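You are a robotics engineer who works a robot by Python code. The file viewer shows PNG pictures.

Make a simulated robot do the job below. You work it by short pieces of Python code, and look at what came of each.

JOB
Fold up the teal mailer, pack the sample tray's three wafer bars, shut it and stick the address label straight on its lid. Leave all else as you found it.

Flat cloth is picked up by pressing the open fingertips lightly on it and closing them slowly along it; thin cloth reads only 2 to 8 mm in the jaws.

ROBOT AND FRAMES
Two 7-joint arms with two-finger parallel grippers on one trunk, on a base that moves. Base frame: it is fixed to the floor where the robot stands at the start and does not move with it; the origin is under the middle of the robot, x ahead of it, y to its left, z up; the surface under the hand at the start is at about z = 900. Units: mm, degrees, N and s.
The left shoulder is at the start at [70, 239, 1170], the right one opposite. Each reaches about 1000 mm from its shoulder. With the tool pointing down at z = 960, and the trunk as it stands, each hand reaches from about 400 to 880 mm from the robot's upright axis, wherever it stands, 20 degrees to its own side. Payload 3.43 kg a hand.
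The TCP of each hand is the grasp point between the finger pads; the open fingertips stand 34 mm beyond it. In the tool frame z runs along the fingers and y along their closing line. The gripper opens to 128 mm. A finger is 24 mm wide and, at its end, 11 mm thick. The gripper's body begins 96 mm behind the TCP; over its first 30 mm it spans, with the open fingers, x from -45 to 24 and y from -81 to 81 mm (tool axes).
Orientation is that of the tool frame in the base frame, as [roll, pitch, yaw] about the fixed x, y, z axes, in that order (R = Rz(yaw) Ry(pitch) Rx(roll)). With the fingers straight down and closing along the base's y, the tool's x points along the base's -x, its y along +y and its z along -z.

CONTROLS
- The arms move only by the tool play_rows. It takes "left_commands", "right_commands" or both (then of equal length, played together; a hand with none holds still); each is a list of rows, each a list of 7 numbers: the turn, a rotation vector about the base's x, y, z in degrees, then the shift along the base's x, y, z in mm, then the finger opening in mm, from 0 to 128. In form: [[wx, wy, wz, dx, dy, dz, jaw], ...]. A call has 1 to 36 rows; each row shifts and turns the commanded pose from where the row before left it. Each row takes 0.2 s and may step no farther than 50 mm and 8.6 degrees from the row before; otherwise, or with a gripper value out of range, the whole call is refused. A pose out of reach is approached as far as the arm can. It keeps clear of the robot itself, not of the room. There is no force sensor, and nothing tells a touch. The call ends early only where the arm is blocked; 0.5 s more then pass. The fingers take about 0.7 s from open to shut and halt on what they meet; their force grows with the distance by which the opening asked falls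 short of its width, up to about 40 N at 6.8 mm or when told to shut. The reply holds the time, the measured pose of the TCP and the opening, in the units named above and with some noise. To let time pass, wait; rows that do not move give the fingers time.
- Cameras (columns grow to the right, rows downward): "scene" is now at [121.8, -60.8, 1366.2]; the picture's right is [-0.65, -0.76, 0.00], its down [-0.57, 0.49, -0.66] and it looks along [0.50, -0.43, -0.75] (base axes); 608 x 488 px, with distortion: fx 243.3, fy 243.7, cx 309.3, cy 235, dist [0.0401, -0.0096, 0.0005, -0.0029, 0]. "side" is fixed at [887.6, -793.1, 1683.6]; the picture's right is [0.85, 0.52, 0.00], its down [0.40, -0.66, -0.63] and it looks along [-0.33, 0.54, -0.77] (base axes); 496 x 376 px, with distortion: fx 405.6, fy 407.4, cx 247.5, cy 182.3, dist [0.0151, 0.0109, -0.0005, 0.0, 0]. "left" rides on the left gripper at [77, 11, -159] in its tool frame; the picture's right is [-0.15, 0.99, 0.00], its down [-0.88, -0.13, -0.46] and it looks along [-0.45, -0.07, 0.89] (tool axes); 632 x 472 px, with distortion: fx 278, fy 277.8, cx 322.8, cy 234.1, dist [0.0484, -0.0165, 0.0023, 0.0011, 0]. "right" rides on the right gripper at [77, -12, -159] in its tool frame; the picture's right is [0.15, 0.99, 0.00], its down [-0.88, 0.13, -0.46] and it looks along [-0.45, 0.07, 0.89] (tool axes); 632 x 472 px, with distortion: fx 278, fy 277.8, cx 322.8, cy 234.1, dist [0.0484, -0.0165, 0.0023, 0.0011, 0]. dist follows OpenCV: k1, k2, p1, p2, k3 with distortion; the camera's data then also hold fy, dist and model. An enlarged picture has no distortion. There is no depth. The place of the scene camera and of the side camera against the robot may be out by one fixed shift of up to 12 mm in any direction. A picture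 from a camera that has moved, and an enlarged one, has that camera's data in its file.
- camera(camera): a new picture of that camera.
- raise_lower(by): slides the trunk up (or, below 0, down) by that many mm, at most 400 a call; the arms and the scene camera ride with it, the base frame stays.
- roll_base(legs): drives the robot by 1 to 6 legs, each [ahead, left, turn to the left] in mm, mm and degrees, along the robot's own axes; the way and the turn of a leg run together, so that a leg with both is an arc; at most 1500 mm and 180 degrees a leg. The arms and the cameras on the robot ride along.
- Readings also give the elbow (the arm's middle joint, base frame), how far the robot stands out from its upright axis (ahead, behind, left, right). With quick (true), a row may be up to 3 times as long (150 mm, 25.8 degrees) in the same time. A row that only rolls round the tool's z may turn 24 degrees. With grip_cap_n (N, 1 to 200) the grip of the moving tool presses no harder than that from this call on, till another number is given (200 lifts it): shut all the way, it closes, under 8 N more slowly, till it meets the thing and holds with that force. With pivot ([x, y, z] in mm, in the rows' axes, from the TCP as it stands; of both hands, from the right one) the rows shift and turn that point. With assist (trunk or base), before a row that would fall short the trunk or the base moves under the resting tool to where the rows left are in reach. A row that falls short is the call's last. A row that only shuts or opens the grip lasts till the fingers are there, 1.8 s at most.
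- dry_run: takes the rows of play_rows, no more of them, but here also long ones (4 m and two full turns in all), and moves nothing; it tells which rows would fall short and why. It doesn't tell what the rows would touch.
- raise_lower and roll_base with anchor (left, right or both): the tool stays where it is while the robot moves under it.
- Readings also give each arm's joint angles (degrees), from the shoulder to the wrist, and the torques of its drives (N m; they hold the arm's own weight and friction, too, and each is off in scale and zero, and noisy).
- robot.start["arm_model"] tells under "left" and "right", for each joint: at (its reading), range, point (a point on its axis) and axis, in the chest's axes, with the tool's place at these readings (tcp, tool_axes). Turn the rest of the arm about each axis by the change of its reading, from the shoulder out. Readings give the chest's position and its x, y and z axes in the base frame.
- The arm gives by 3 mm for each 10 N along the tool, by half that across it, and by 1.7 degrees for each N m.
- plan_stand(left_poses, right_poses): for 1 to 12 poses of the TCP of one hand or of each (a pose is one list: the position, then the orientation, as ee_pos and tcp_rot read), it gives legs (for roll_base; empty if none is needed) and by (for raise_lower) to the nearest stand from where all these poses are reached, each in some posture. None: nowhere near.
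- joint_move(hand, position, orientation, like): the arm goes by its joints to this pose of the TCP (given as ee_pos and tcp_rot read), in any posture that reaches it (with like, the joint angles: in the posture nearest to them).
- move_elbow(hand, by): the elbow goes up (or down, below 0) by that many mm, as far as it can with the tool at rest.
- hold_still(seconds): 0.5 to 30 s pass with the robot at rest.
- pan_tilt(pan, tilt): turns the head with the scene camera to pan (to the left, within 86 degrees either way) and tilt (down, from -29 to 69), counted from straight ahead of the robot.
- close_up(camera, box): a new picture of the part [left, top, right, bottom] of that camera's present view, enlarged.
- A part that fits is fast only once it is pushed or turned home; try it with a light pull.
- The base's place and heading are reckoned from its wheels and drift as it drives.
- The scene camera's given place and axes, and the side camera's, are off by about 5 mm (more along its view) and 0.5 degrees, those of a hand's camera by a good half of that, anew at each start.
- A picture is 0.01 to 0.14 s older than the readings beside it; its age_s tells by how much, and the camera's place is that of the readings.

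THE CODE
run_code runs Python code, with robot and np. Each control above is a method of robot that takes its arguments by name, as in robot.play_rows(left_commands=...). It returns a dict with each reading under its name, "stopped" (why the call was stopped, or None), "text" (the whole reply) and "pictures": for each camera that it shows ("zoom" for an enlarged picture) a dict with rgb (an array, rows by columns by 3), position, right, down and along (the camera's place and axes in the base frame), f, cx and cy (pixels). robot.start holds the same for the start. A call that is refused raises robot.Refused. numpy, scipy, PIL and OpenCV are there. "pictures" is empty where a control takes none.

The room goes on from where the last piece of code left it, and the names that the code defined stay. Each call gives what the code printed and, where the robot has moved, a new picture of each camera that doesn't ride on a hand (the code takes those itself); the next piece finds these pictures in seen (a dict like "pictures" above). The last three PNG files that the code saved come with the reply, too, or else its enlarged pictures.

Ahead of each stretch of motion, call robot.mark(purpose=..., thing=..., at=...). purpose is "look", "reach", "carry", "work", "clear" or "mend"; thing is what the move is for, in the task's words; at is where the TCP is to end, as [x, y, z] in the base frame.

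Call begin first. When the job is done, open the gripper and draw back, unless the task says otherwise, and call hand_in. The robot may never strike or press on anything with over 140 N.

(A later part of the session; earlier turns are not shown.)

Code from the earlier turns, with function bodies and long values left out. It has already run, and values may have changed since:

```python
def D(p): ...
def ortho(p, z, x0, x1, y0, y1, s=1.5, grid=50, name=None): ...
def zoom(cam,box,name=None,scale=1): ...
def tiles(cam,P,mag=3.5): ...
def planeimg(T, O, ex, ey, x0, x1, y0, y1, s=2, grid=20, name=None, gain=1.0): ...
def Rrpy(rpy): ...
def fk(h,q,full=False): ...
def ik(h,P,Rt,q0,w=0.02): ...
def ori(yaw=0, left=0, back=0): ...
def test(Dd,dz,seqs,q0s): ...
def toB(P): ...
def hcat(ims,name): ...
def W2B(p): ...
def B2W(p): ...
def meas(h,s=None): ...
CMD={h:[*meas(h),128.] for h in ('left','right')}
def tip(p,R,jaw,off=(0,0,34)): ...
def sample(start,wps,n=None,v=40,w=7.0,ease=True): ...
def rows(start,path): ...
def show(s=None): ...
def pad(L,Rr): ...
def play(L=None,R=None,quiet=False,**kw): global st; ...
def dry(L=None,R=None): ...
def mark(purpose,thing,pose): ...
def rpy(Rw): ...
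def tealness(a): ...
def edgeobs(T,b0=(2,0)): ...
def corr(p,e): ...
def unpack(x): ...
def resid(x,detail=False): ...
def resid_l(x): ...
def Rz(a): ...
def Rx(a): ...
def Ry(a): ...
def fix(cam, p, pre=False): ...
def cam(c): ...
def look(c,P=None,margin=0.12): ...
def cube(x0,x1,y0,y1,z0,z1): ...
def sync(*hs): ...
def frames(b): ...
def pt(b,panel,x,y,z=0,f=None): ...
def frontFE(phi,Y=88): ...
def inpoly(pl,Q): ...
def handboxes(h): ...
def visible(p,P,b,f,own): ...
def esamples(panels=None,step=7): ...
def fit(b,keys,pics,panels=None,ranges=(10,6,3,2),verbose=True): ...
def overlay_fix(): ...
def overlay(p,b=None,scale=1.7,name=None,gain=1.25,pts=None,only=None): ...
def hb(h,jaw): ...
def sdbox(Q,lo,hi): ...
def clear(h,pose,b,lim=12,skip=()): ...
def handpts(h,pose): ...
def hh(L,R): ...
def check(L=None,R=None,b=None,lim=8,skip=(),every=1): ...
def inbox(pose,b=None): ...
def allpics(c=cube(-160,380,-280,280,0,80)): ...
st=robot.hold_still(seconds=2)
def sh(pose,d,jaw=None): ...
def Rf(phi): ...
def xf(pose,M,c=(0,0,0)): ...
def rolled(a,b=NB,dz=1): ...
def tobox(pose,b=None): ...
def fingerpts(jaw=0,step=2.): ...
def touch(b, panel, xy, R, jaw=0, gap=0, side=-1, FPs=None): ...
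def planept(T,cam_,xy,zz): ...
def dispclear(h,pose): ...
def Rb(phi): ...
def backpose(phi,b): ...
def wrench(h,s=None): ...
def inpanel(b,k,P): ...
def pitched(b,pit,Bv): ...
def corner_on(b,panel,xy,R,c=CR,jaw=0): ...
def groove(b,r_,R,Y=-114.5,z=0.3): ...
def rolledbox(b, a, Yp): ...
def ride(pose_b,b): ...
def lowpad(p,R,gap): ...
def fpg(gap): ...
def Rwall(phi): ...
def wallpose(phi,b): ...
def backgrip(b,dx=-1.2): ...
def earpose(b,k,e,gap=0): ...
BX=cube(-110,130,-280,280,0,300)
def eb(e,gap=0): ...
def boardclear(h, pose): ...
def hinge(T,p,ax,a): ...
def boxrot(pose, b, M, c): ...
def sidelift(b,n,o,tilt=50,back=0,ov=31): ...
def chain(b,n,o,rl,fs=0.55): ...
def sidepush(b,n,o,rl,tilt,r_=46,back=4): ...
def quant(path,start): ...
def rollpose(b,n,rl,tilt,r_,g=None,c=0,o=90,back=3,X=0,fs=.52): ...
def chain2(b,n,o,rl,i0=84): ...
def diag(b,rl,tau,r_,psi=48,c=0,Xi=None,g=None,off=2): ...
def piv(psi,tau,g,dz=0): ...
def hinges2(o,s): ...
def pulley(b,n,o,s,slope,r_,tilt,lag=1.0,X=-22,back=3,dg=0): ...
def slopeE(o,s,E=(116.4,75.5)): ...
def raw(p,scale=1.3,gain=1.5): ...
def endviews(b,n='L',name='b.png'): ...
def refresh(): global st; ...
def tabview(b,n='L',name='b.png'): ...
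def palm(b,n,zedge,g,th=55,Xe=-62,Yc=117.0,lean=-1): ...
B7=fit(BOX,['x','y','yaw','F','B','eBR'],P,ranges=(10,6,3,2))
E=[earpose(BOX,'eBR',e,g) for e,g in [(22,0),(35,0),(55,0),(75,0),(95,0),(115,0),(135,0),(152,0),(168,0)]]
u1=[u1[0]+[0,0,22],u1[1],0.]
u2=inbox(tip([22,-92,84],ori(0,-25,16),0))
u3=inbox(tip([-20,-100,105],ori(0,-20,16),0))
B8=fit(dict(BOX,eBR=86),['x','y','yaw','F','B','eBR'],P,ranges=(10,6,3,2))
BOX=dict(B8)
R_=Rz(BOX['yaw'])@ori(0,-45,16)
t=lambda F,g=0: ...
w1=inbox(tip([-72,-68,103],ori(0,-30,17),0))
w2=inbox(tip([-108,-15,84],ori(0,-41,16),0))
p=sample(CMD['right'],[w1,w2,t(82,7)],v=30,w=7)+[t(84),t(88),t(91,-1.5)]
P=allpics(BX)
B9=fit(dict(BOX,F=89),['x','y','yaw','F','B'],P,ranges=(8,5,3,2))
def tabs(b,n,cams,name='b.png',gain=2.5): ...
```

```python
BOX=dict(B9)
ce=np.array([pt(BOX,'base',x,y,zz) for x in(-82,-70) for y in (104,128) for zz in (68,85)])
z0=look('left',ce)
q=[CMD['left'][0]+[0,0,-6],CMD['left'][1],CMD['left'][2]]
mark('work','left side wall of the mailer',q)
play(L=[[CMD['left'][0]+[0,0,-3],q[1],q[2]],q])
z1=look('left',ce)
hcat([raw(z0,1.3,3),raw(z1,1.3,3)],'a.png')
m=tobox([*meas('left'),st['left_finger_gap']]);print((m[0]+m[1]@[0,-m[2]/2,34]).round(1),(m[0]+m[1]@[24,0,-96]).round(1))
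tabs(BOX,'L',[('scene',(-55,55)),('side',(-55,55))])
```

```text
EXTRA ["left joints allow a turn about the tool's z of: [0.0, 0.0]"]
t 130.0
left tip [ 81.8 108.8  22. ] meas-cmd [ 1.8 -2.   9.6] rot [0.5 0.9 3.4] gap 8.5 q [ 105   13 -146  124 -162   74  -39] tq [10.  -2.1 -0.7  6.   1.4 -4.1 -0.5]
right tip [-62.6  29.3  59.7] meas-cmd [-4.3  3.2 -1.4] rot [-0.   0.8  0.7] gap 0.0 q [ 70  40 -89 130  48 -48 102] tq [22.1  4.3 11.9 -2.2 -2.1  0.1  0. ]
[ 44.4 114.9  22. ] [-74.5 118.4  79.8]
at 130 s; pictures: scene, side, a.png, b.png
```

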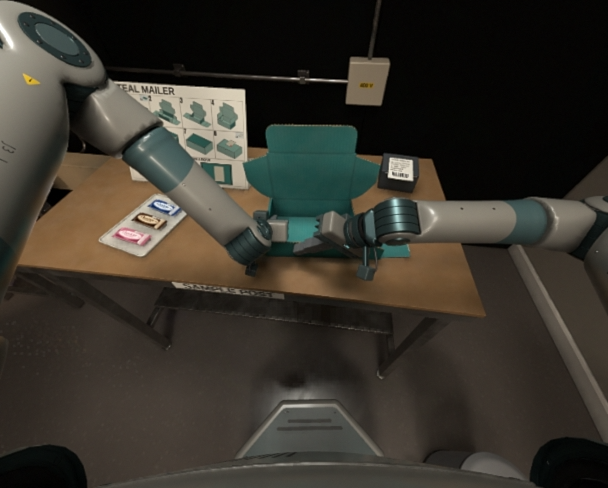

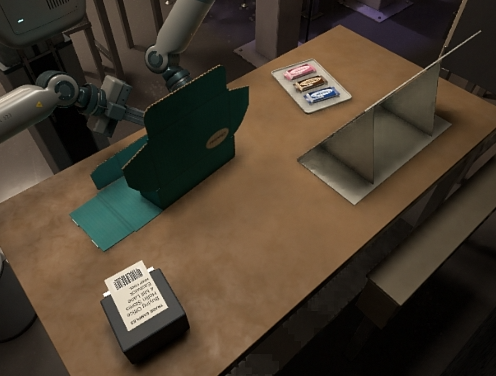

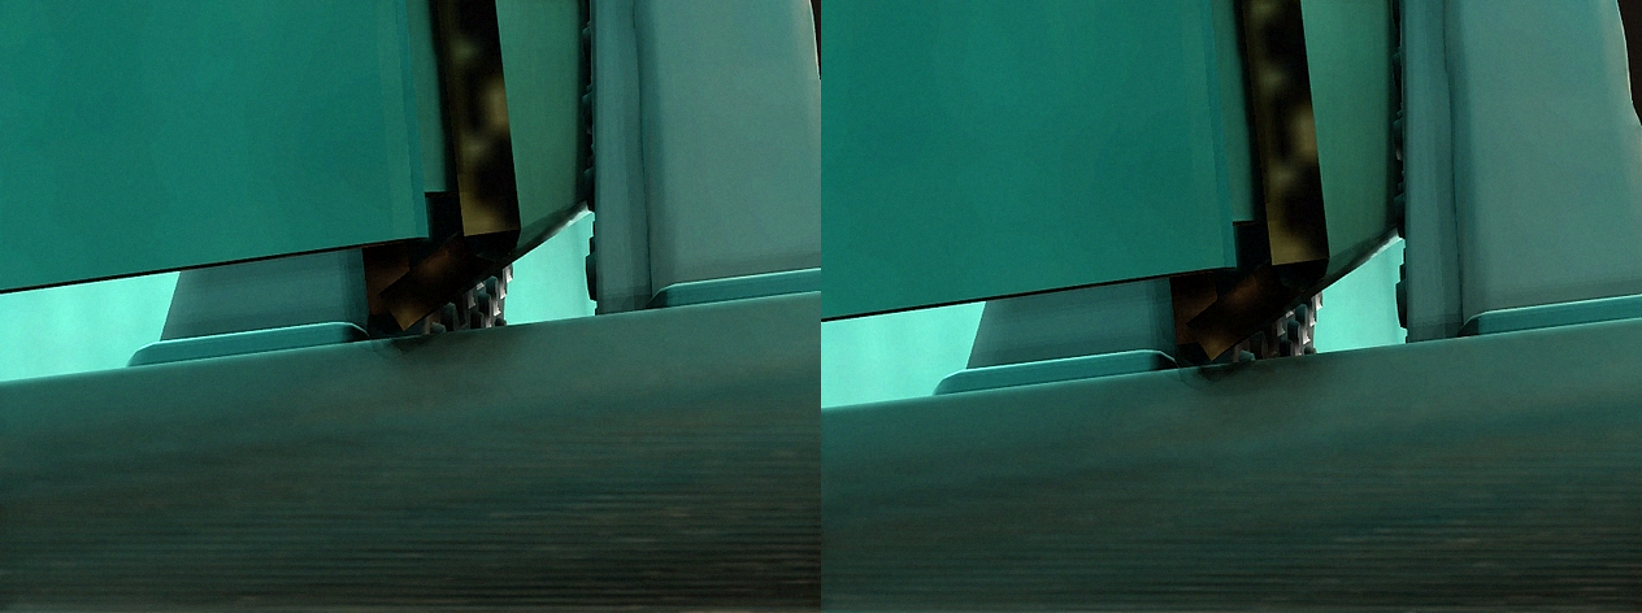

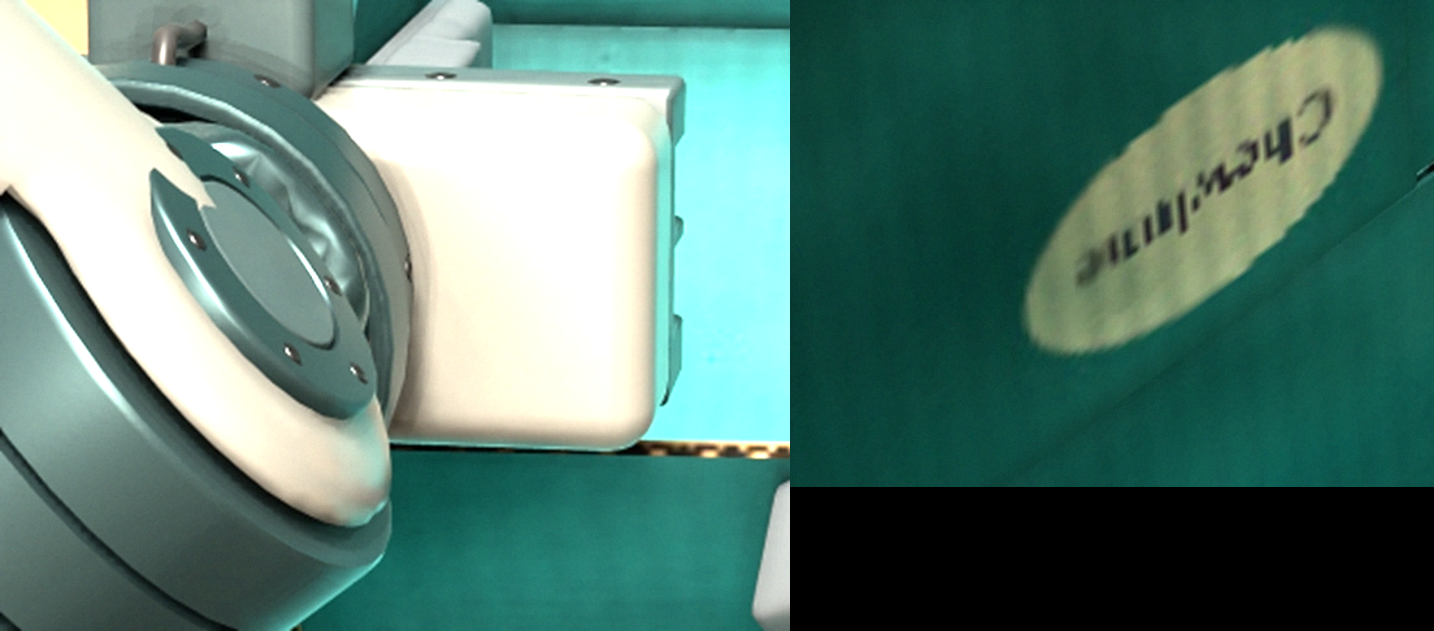

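```python
c0=CMD['left']
q=[c0[0]+[1.2,-1.0,0],Rz(3.0)@c0[1],c0[2]]
q2=[q[0]+[0,0,-3],q[1],q[2]]
mark('work','left side wall of the mailer',q2)
play(L=[q,q2,q2],grip_cap_n=10)
z1=look('left',ce)
hcat([raw(z0,1.3,3),raw(z1,1.3,3)],'a.png')
P=allpics(BX)
B10=fit(BOX,['x','y','yaw','F','B'],P,ranges=(8,5,3,2))
m=tobox([*meas('left'),st['left_finger_gap']],B10);print((m[0]+m[1]@[0,-m[2]/2,34]).round(1),(m[0]+m[1]@[24,0,-96]).round(1),m[1][:,1].round(3))
```

```text
EXTRA ["left joints allow a turn about the tool's z of: [130.0, -230.0]"]
t 130.9
left tip [ 81.9 108.5  21.6] meas-cmd [ 0.6 -1.6 12.2] rot [0.  0.9 1.4] gap 8.6 q [ 103   15 -143  123 -161   76  -42] tq [ 7.6 -1.2 -3.3  4.1  2.6 -4.5 -0.2]
right tip [-58.9  27.4  59.1] meas-cmd [-0.9  1.3 -2.1] rot [0.1 0.3 0.3] gap 0.0 q [ 69  40 -89 130  47 -48 102] tq [19.2  2.7 10.2  1.3 -0.8  0.2  0.2]
{'x': (36.9, 0.2), 'y': (-9.0, 0.1), 'yaw': (-1.3, 0.0), 'F': (86.8, 0.3), 'B': (83.7, 0.1)} n [12, 147, 101, 11] med 0.26
[ 42.2 114.2  21.6] [-76.7 118.2  79.4] [0.   1.   0.01]
at 131 s; pictures: scene, side, a.png
```

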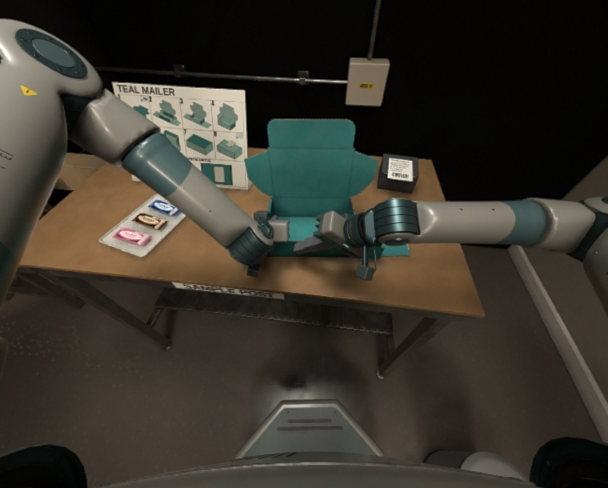

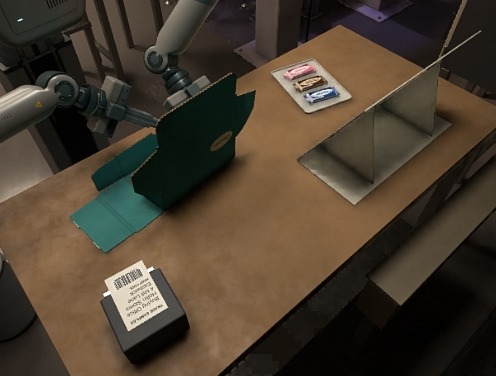

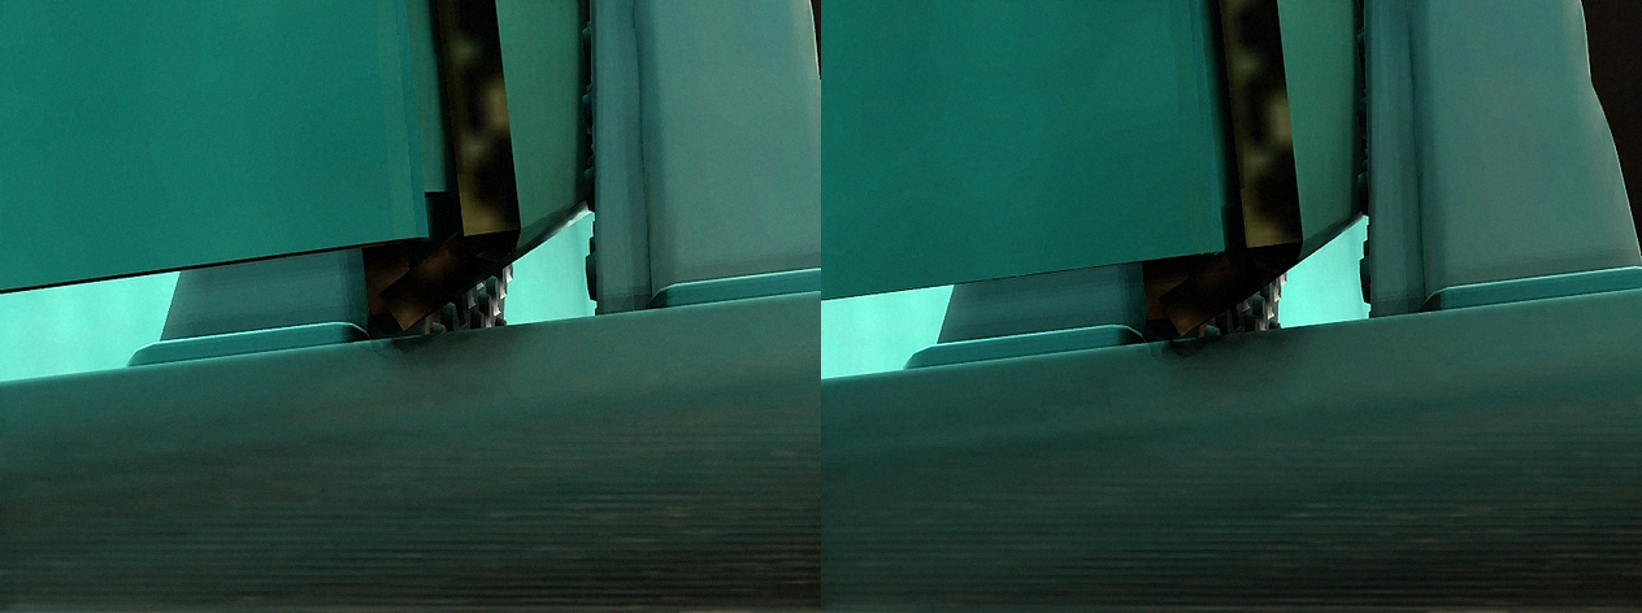

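```python
BOX=dict(B10,eBR=85,eFR=-3.5)
c0=CMD['left'];Lq=[[c0[0]+[0,0,4],c0[1],c0[2]],[c0[0]+[0,0,9],c0[1],c0[2]]]
E=[earpose(BOX,'eFR',e,g) for e,g in [(-4,8),(2,0),(18,0),(35,0),(55,0),(75,0),(95,0),(115,0),(135,0),(152,0),(168,0)]]
w1=inbox(tip([-110,5,56],ori(0,-43,17),0));w2=inbox(tip([-112,-110,40],ori(0,-36,20),0))
u1=earpose(BOX,'eFR',150,0);u1=[u1[0]+[0,0,22],u1[1],0.]
u2=inbox(tip([-20,-92,84],ori(0,-22,12),0))
u3=inbox(tip([-8,-108,100],ori(0,-12,18),22))
p=[CMD['right']]+sample(CMD['right'],[w1,w2,E[0]],v=36,w=7)+sample(E[0],E[1:],v=24,w=7)+sample(E[-1],[u1,u2,u3],v=30,w=7)
p=quant(p,0)
print(len(p),[round(q[2]) for q in p]);dry(R=p);check(R=p,b=BOX,lim=6,skip=('eFR',))
for q in E: t_=tobox(q);print((t_[0]+34*t_[1][:,2]).round(0),end=' ')
```

```text
25 [0, 0, 0, 0, 0, 0, 0, 0, 0, 0, 0, 0, 0, 0, 0, 0, 0, 0, 0, 0, 0, 0, 6, 17, 22]
every row is in reach
0 L {} R {'F': (3.0, 'f-')} hh 15.7
[-103. -161.   27.] [ -89. -164.   27.] [ -76. -166.   28.] [ -62. -165.   29.] [ -45. -157.   30.] [ -33. -142.   31.] [ -27. -125.   31.] [ -26. -110.   31.] [-31. -93.  31.] [-40. -80.  30.] [-53. -71.  29.]
at 131 s; pictures: scene, side
```

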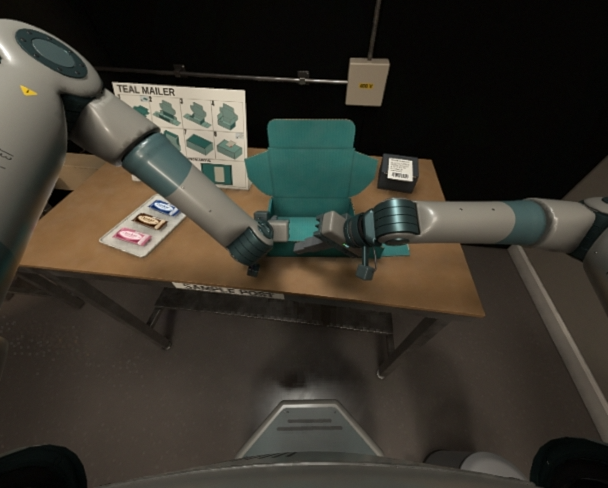

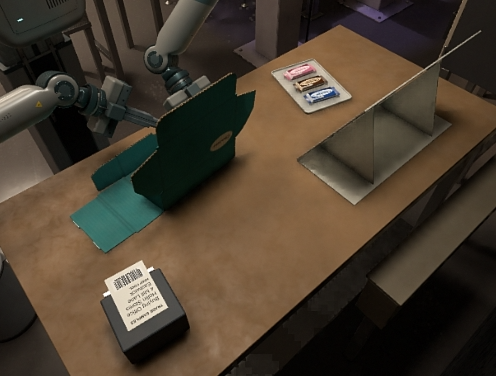

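```python
c0=CMD['left'];Lq=[[c0[0]+[0,0,3],Rz(.5)@c0[1],c0[2]],[c0[0]+[.5,0,6],Rz(1)@c0[1],c0[2]],[c0[0]+[1,0,9],Rz(1.2)@c0[1],c0[2]]]
p=[CMD['right']]+sample(CMD['right'],[w1,w2,earpose(BOX,'eFR',-4,12)],v=36,w=7)
mark('reach','front right ear of the mailer',p[-1])
play(L=Lq,R=p,grip_cap_n=200)
P=allpics(BX)
B11=fit(BOX,['x','y','yaw','F','B','eFR','eBR'],P,ranges=(8,5,3,2))
hcat([overlay(P[3],B11,1.3),overlay(P[2],B11,1.3)],'a.png')
tabs(B11,'L',[('right',(-55,-25)),('right',(25,55))])
```

```text
EXTRA ["left joints allow a turn about the tool's z of: [130.0, -230.0]", "right joints allow a turn about the tool's z of: [100.0, -290.0]"]
t 133.3
left tip [ 83.4 108.3  21.4] meas-cmd [ 1.2 -2.   3. ] rot [-0.1  1.   0.8] gap 8.5 q [ 100   18 -138  124 -162   78  -47] tq [19.6 -0.5  2.7  1.   0.5 -0.3  0. ]
right tip [ -74.7 -166.    25.1] meas-cmd [-1.   1.2 -1.6] rot [0.7 0.2 0.4] gap 0.0 q [ 72  64 -96 136  51 -44  84] tq [13.6  5.3  8.2  2.7 -0.3  0.4  0.1]
{'x': (36.9, 0.2), 'y': (-8.9, 0.1), 'yaw': (-0.9, 0.0), 'F': (84.0, 0.2), 'B': (83.6, 0.1), 'eFR': (-4.6, 0.6), 'eBR': (84.5, 0.3)} n [9, 148, 180, 68] med 0.42
at 133 s; pictures: scene, side, a.png, b.png
```

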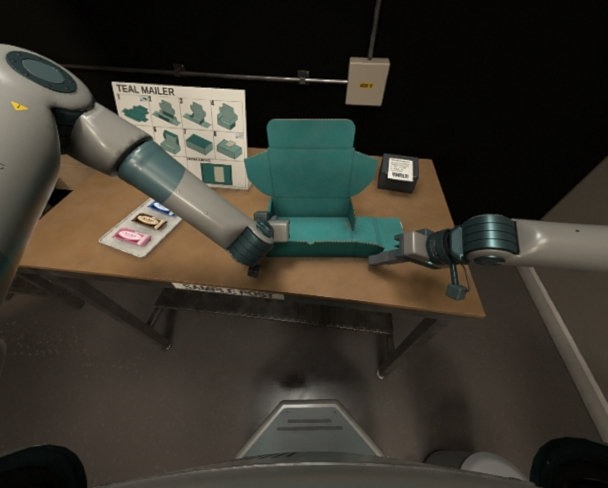

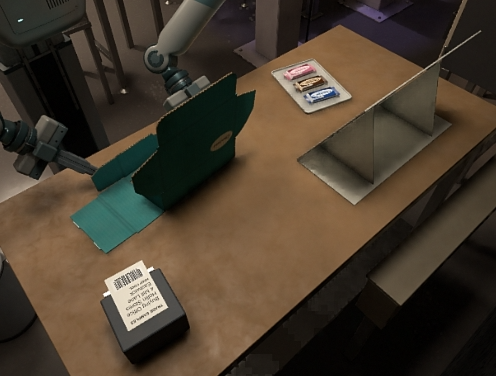

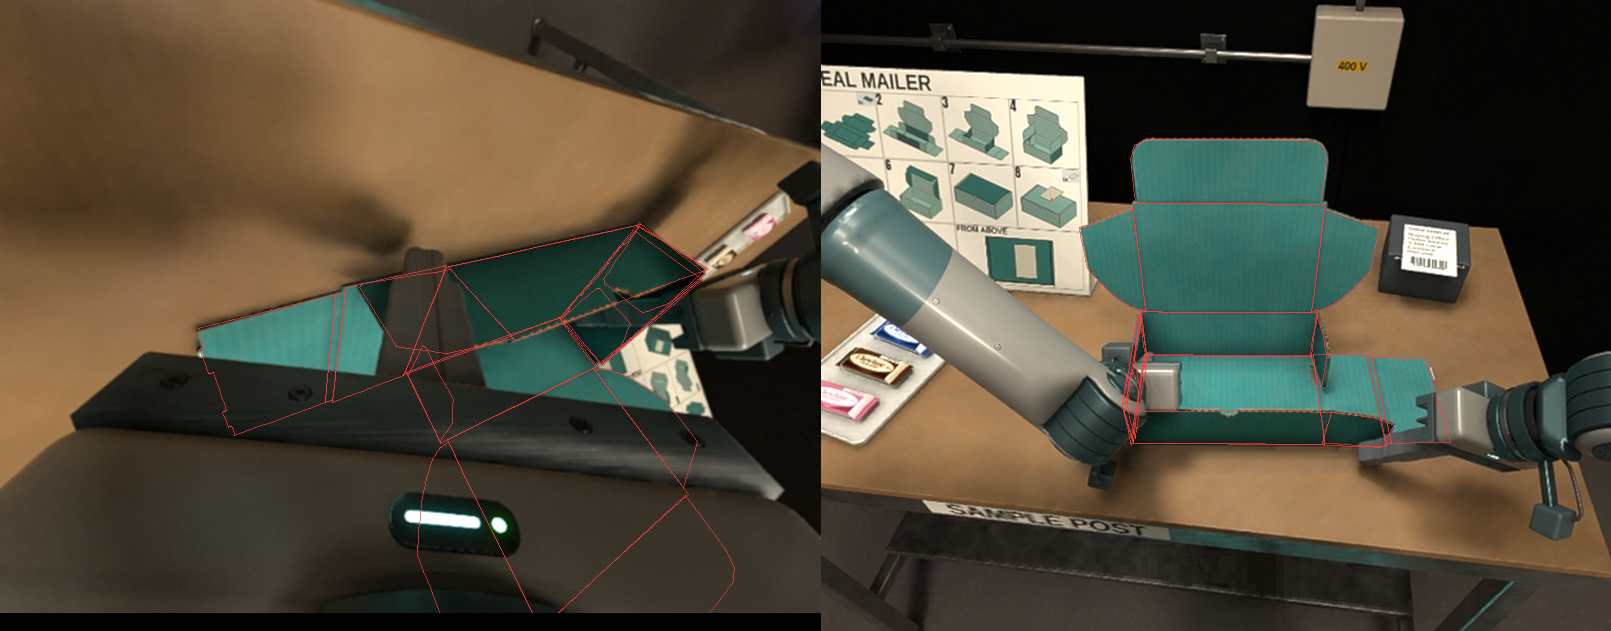

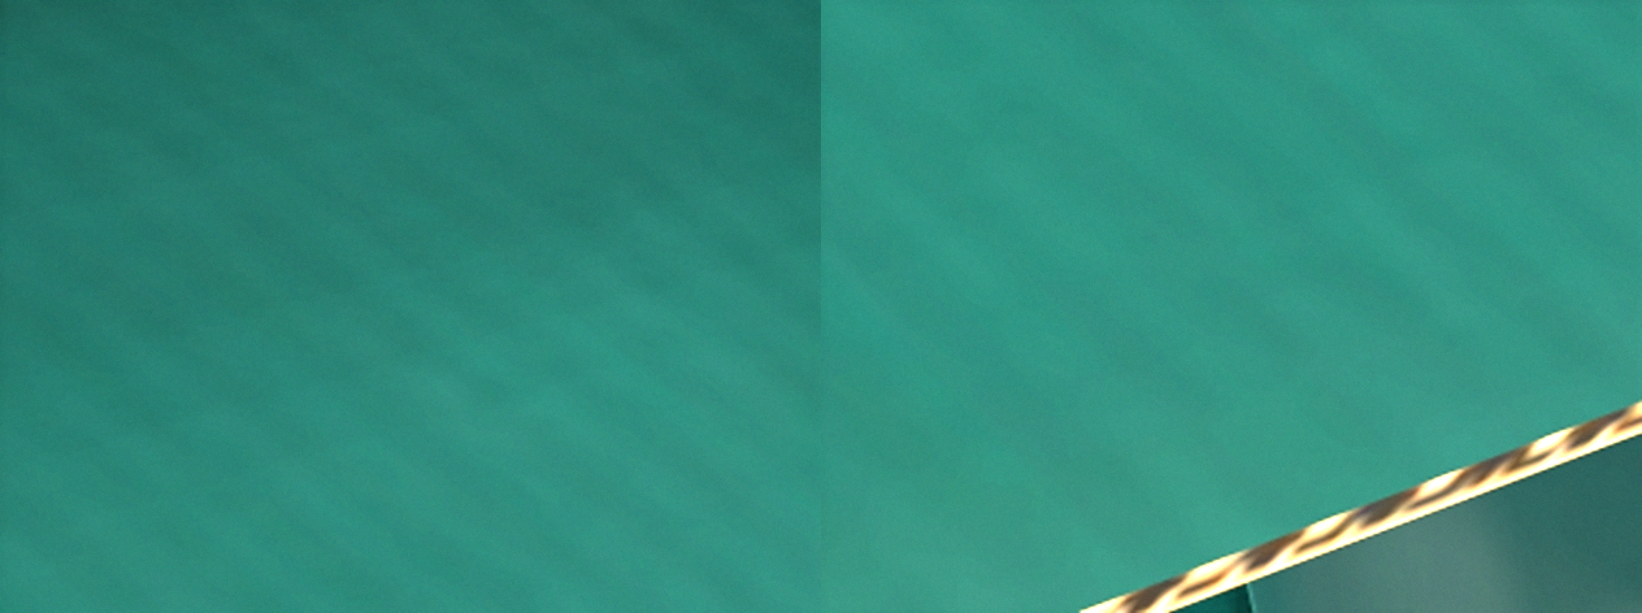

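```python
BOX=dict(B11)
E=[earpose(BOX,'eFR',e,g) for e,g in [(0,0),(18,0),(35,0),(55,0),(75,0),(95,0),(115,0),(135,0),(152,0),(170,0)]]
u1=earpose(BOX,'eFR',150,0);u1=[u1[0]+[0,0,22],u1[1],0.]
u2=inbox(tip([-20,-92,86],ori(0,-22,12),0))
u3=inbox(tip([-8,-108,100],ori(0,-14,18),26))
p=sample(CMD['right'],E,v=24,w=7)+sample(E[-1],[u1,u2,u3],v=30,w=7)
p=quant(p,0)
print(len(p),[round(q[2]) for q in p]);check(R=p,b=BOX,lim=6,skip=('eFR',))
mark('work','front right ear of the mailer',p[-1])
play(R=p)
P=allpics(BX)
B12=fit(dict(BOX,eFR=86),['x','y','yaw','F','B','eFR','eBR'],P,ranges=(8,5,3,2))
hcat([overlay(P[3],B12,1.3),overlay(P[2],B12,1.3)],'a.png')
tabs(B12,'L',[('right',(-55,-25)),('right',(25,55))])
```

```text
16 [0, 0, 0, 0, 0, 0, 0, 0, 0, 0, 0, 0, 0, 5, 20, 26]
EXTRA ["right joints allow a turn about the tool's z of: [90.0, -270.0]"]
t 137.1
left tip [ 83.6 108.5  21.4] meas-cmd [ 1.3 -2.3  3. ] rot [-0.1  1.   1.5] gap 8.5 q [  99   18 -138  123 -161   79  -46] tq [19.4  0.6  1.8  1.3  0.7 -0.7 -0.2]
right tip [  28.7 -114.7   99.8] meas-cmd [ 1.5  2.  -0.2] rot [ 0.3  0.1 -0.1] gap 25.7 q [  94   41 -100  120   73  -66   85] tq [22.  -1.   9.9 -1.2 -0.1 -0.1  0. ]
{'x': (39.4, 0.2), 'y': (-10.8, 0.2), 'yaw': (0.5, 0.0), 'F': (84.9, 0.2), 'B': (83.7, 0.1), 'eFR': (82.7, 0.4), 'eBR': (85.1, 0.4)} n [13, 141, 155, 111] med 0.5
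at 137 s; pictures: scene, side, a.png, b.png
```

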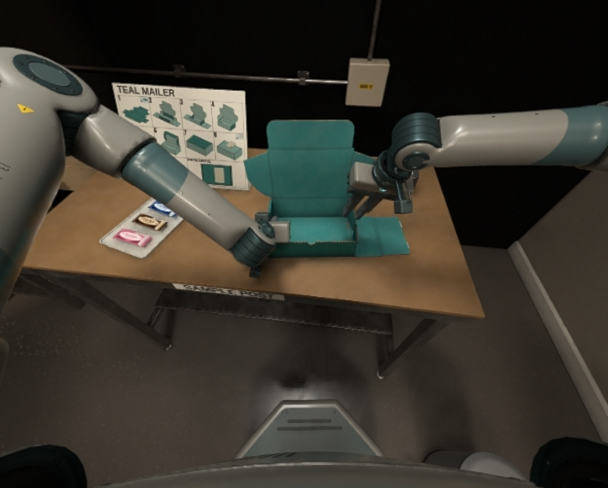

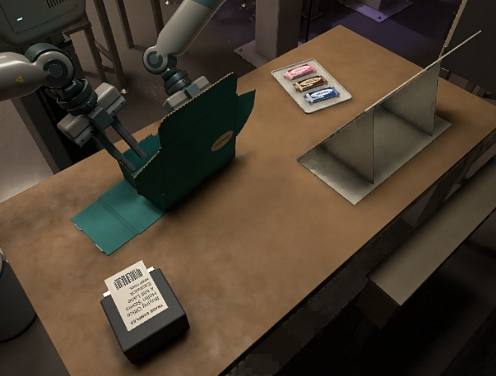

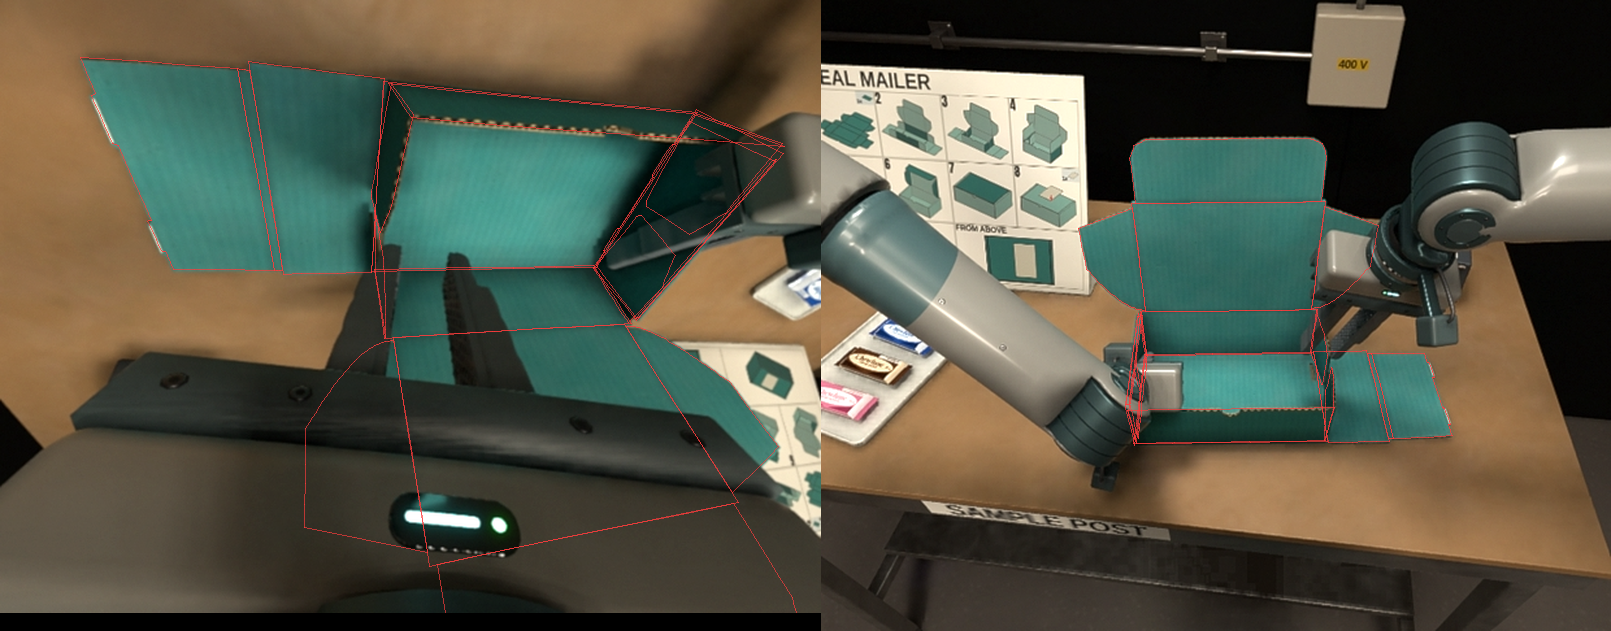

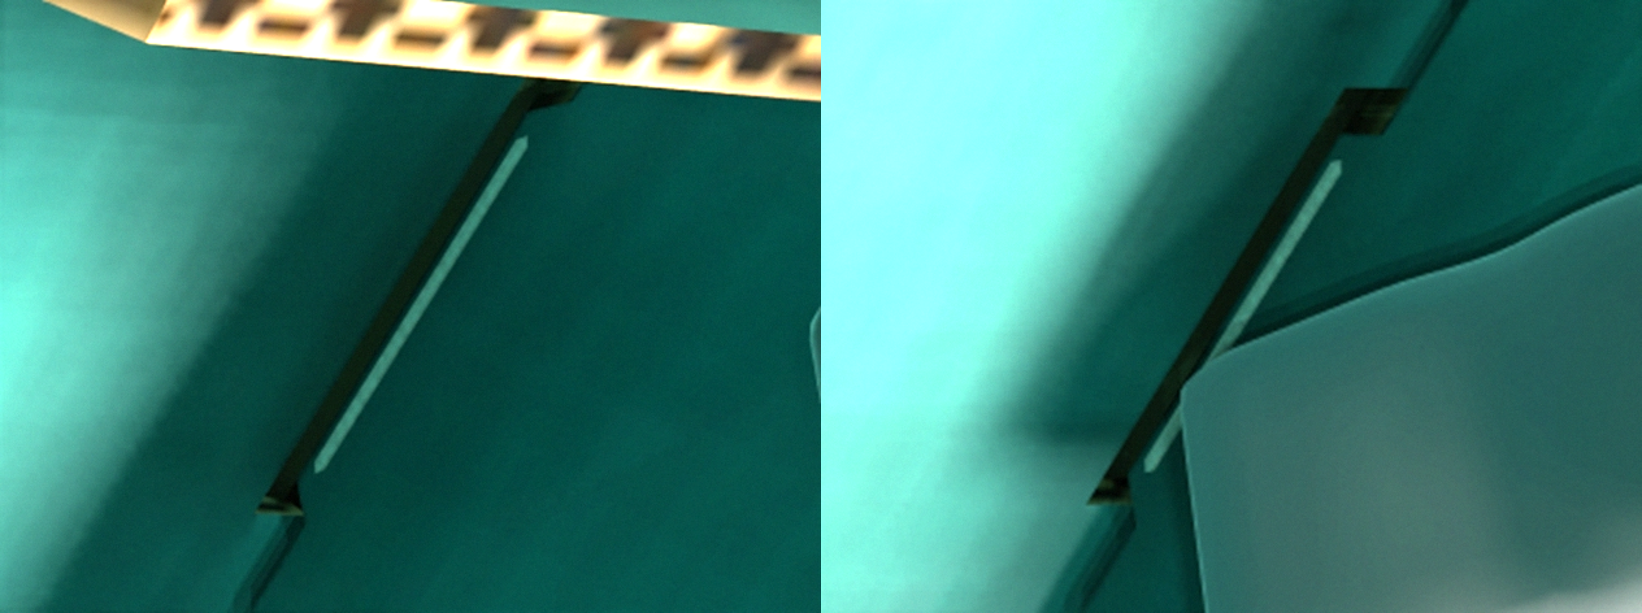

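```python
BOX=dict(B12)
R_=ori(0,-2,32)
a=inbox(tip([2,-120,78],ori(0,-6,26),30));b=inbox(tip([8,-121,55],R_,30));c=inbox(tip([9,-120.5,41],R_,24));d=inbox(tip([9,-119,40],R_,0))
p=sample(CMD['right'],[a,b,c],v=24,w=7)
p=quant(p,26);print([round(q[2]) for q in p])
check(R=p,b=BOX,lim=4)
dr=[inbox(tip([9,-119,z],R_,0)) for z in (32,23,16)]
dry(R=p+[d]+dr)
mark('reach','both right ears of the mailer',d)
play(R=p+[d,d,d],grip_cap_n=9)
z=look('scene',np.array([pt(BOX,'base',x,y,zz) for x in(-80,80) for y in (-135,-100) for zz in (0,80)]))
zr=look('side',np.array([pt(BOX,'base',x,y,zz) for x in(-80,80) for y in (-135,-100) for zz in (0,80)]))
hcat([overlay(zr,BOX,1.6,gain=2),overlay(z,BOX,1.3)],'a.png')
```

```text
[26, 26, 30, 30, 24]
every row is in reach
EXTRA ["right joints allow a turn about the tool's z of: [140.0, -300.0]"]
t 139.4
left tip [ 83.6 108.5  21.4] meas-cmd [ 1.3 -2.3  3. ] rot [-0.1  1.   1.5] gap 8.5 q [  99   18 -138  123 -161   79  -46] tq [19.3  0.7  1.7  1.1  0.9 -0.8 -0.2]
right tip [  50.  -127.2   39.8] meas-cmd [ 0.6  2.4 -0.1] rot [ 0.4  0.2 -0.2] gap 3.4 q [  89   35 -107  123   46  -75   98] tq [22.  -0.5  9.5  0.1 -0.6 -0.3  0.2]
at 139 s; pictures: scene, side, a.png
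```

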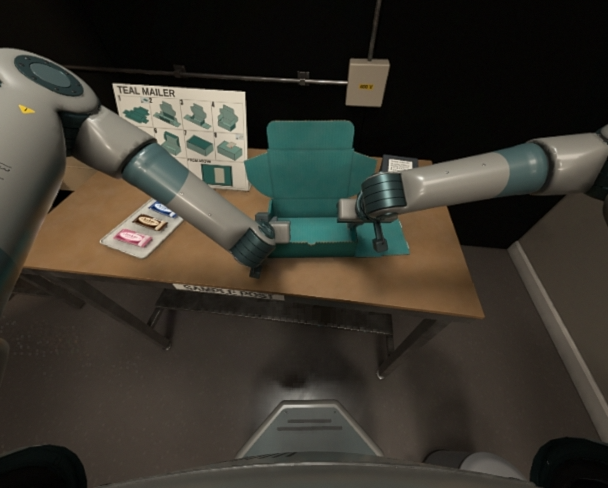

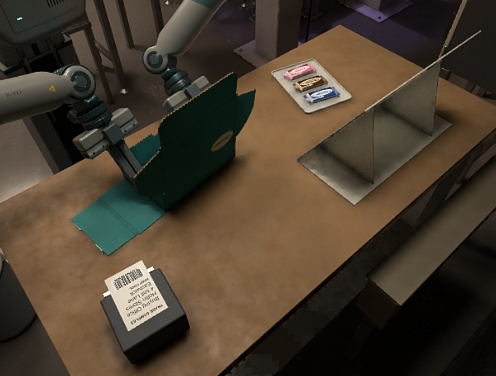

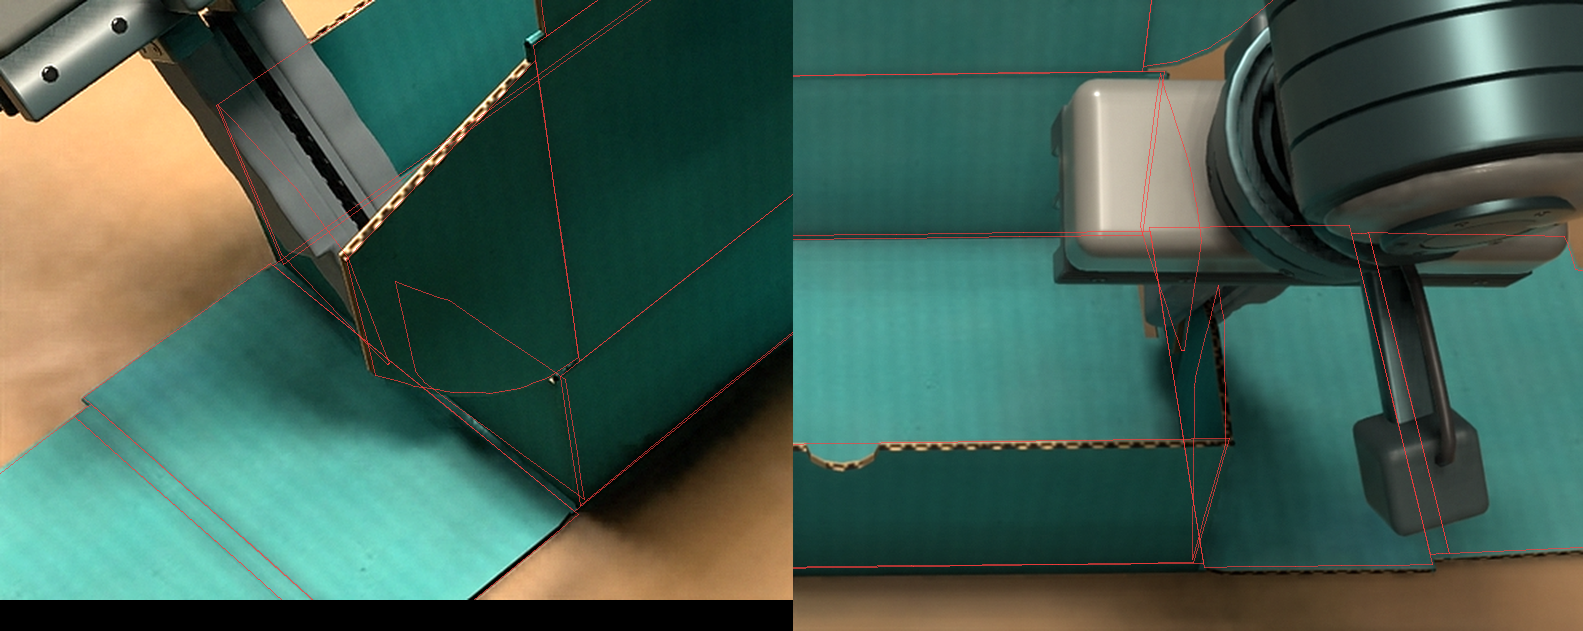

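```python
c0=CMD['left'];Lq=[[c0[0]+[1,-.5,2],Rz(1.2)@c0[1],c0[2]]]
mark('work','both right ears of the mailer',dr[-1])
play(L=Lq,R=dr,grip_cap_n=9)
P=allpics(BX)
B13=fit(dict(BOX,F=88,B=88,eFR=90,eBR=90),['x','y','yaw','F','B'],P,ranges=(12,8,5,3,2))
hcat([overlay(P[3],B13,1.3),overlay(P[2],B13,1.3)],'a.png')
ce=np.array([pt(B13,'base',x,y,zz) for x in(-82,-70) for y in (104,128) for zz in (68,85)])
z0=look('left',ce)
hcat([raw(z0,1.3,3),raw(look('right',np.array([pt(B13,'base',x,y,zz) for x in (-55,55) for y in (108,116) for zz in (0,8)])),1.3,2.5)],'b.png')
```

```text
EXTRA ["left joints allow a turn about the tool's z of: [130.0, -240.0]", "right joints allow a turn about the tool's z of: [160.0, -300.0]"]
t 140.7
left tip [ 83.  108.5  21.4] meas-cmd [-0.3 -1.9  1. ] rot [-0.2  1.   0.7] gap 8.5 q [  98   19 -136  123 -160   80  -48] tq [21.3  0.5  3.4  0.  -0.   0.1  0. ]
right tip [  49.9 -126.4   19.2] meas-cmd [0.5 3.6 3.3] rot [-0.3  0.2 -0.3] gap 3.6 q [  87   34 -108  122   44  -75   98] tq [16.6  2.1  5.5  0.1  0.4 -0.3  0.1]
{'x': (38.1, 0.2), 'y': (-12.2, 0.2), 'yaw': (0.9, 0.1), 'F': (90.9, 0.3), 'B': (87.7, 0.1)} n [4, 149, 127, 71] med 0.51
at 141 s; pictures: scene, side, a.png, b.png
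```

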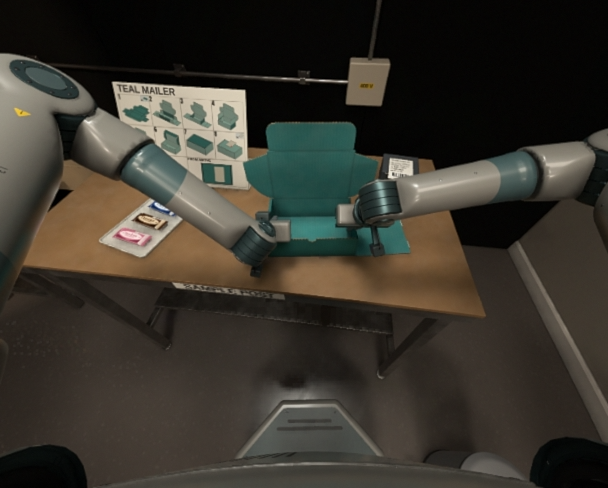

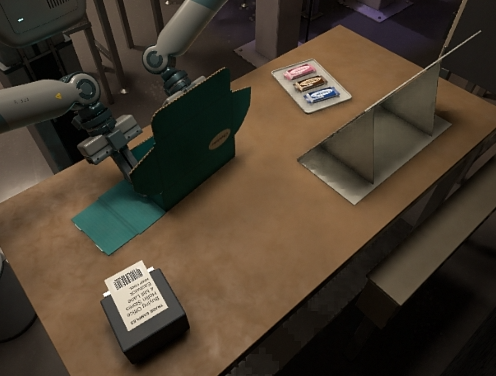

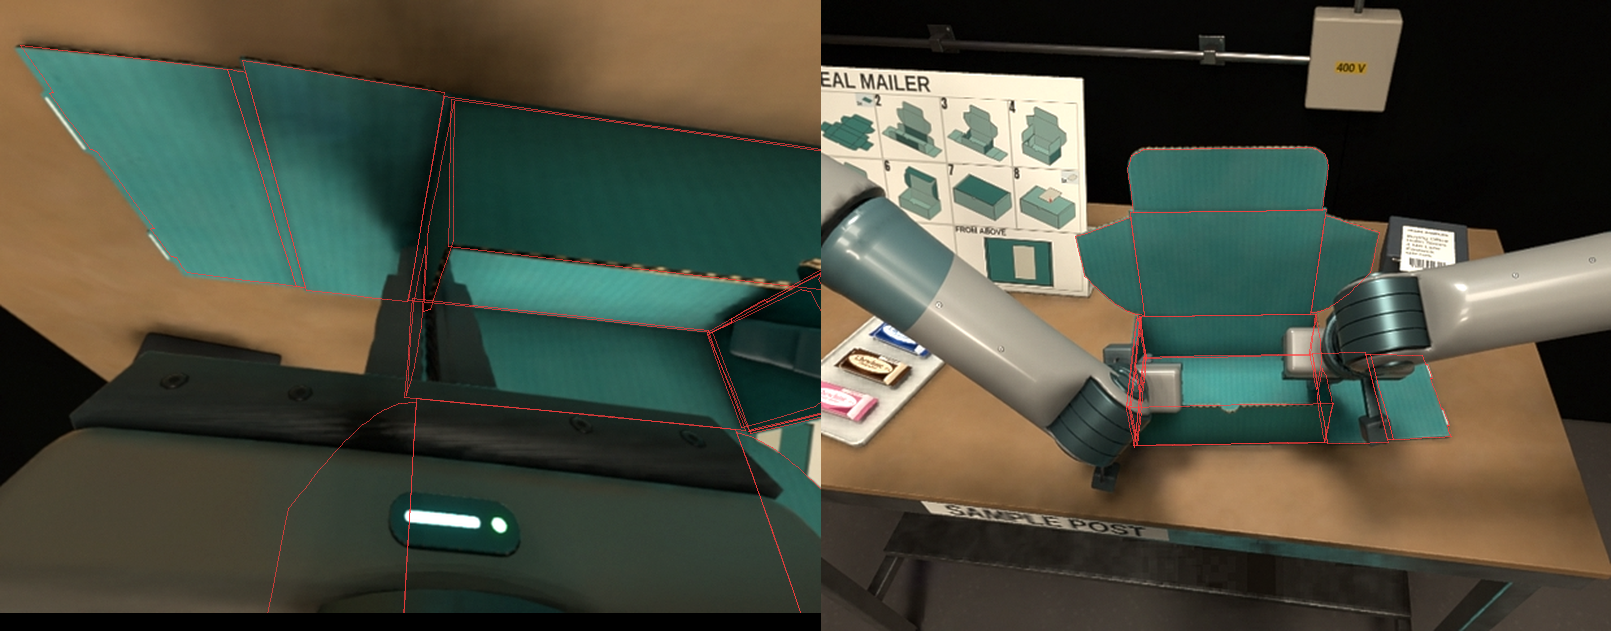

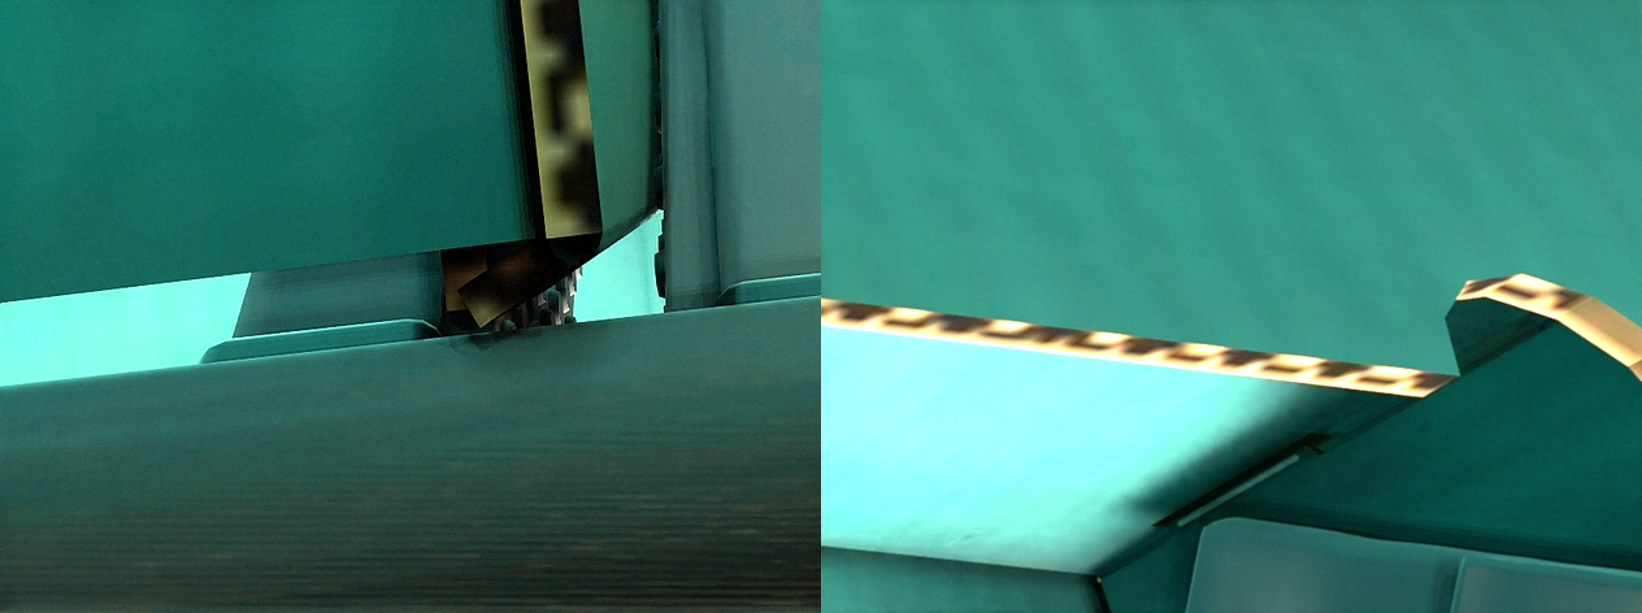

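```python
BOX=dict(B13)
c0=CMD['left'];Lq=[[c0[0]+[0,0,-dz],c0[1],c0[2]] for dz in (4,8,11.5)]
mark('work','left side wall of the mailer',Lq[-1])
play(L=Lq,grip_cap_n=7)
z1=look('left',ce)
hcat([raw(z1,1.3,3),raw(look('right',np.array([pt(B13,'base',x,y,zz) for x in (22,58) for y in (108,116) for zz in (0,8)])),1.3,2.5)],'b.png')
```

```text
EXTRA ["left joints allow a turn about the tool's z of: [130.0, -230.0]"]
t 141.6
left tip [ 83.  108.3  21.3] meas-cmd [-0.2 -2.  12.4] rot [-0.3  1.   0.6] gap 8.6 q [  96   21 -132  123 -161   80  -52] tq [ 7.9 -1.4 -2.6  0.7  2.6 -3.6 -0. ]
right tip [  49.8 -126.4   18.7] meas-cmd [0.4 3.4 2.8] rot [-0.1  0.2 -0.2] gap 3.5 q [  87   34 -108  122   44  -75   98] tq [18.   0.8  5.9  1.2  0.8 -0.4  0.1]
at 142 s; pictures: scene, side, b.png
```

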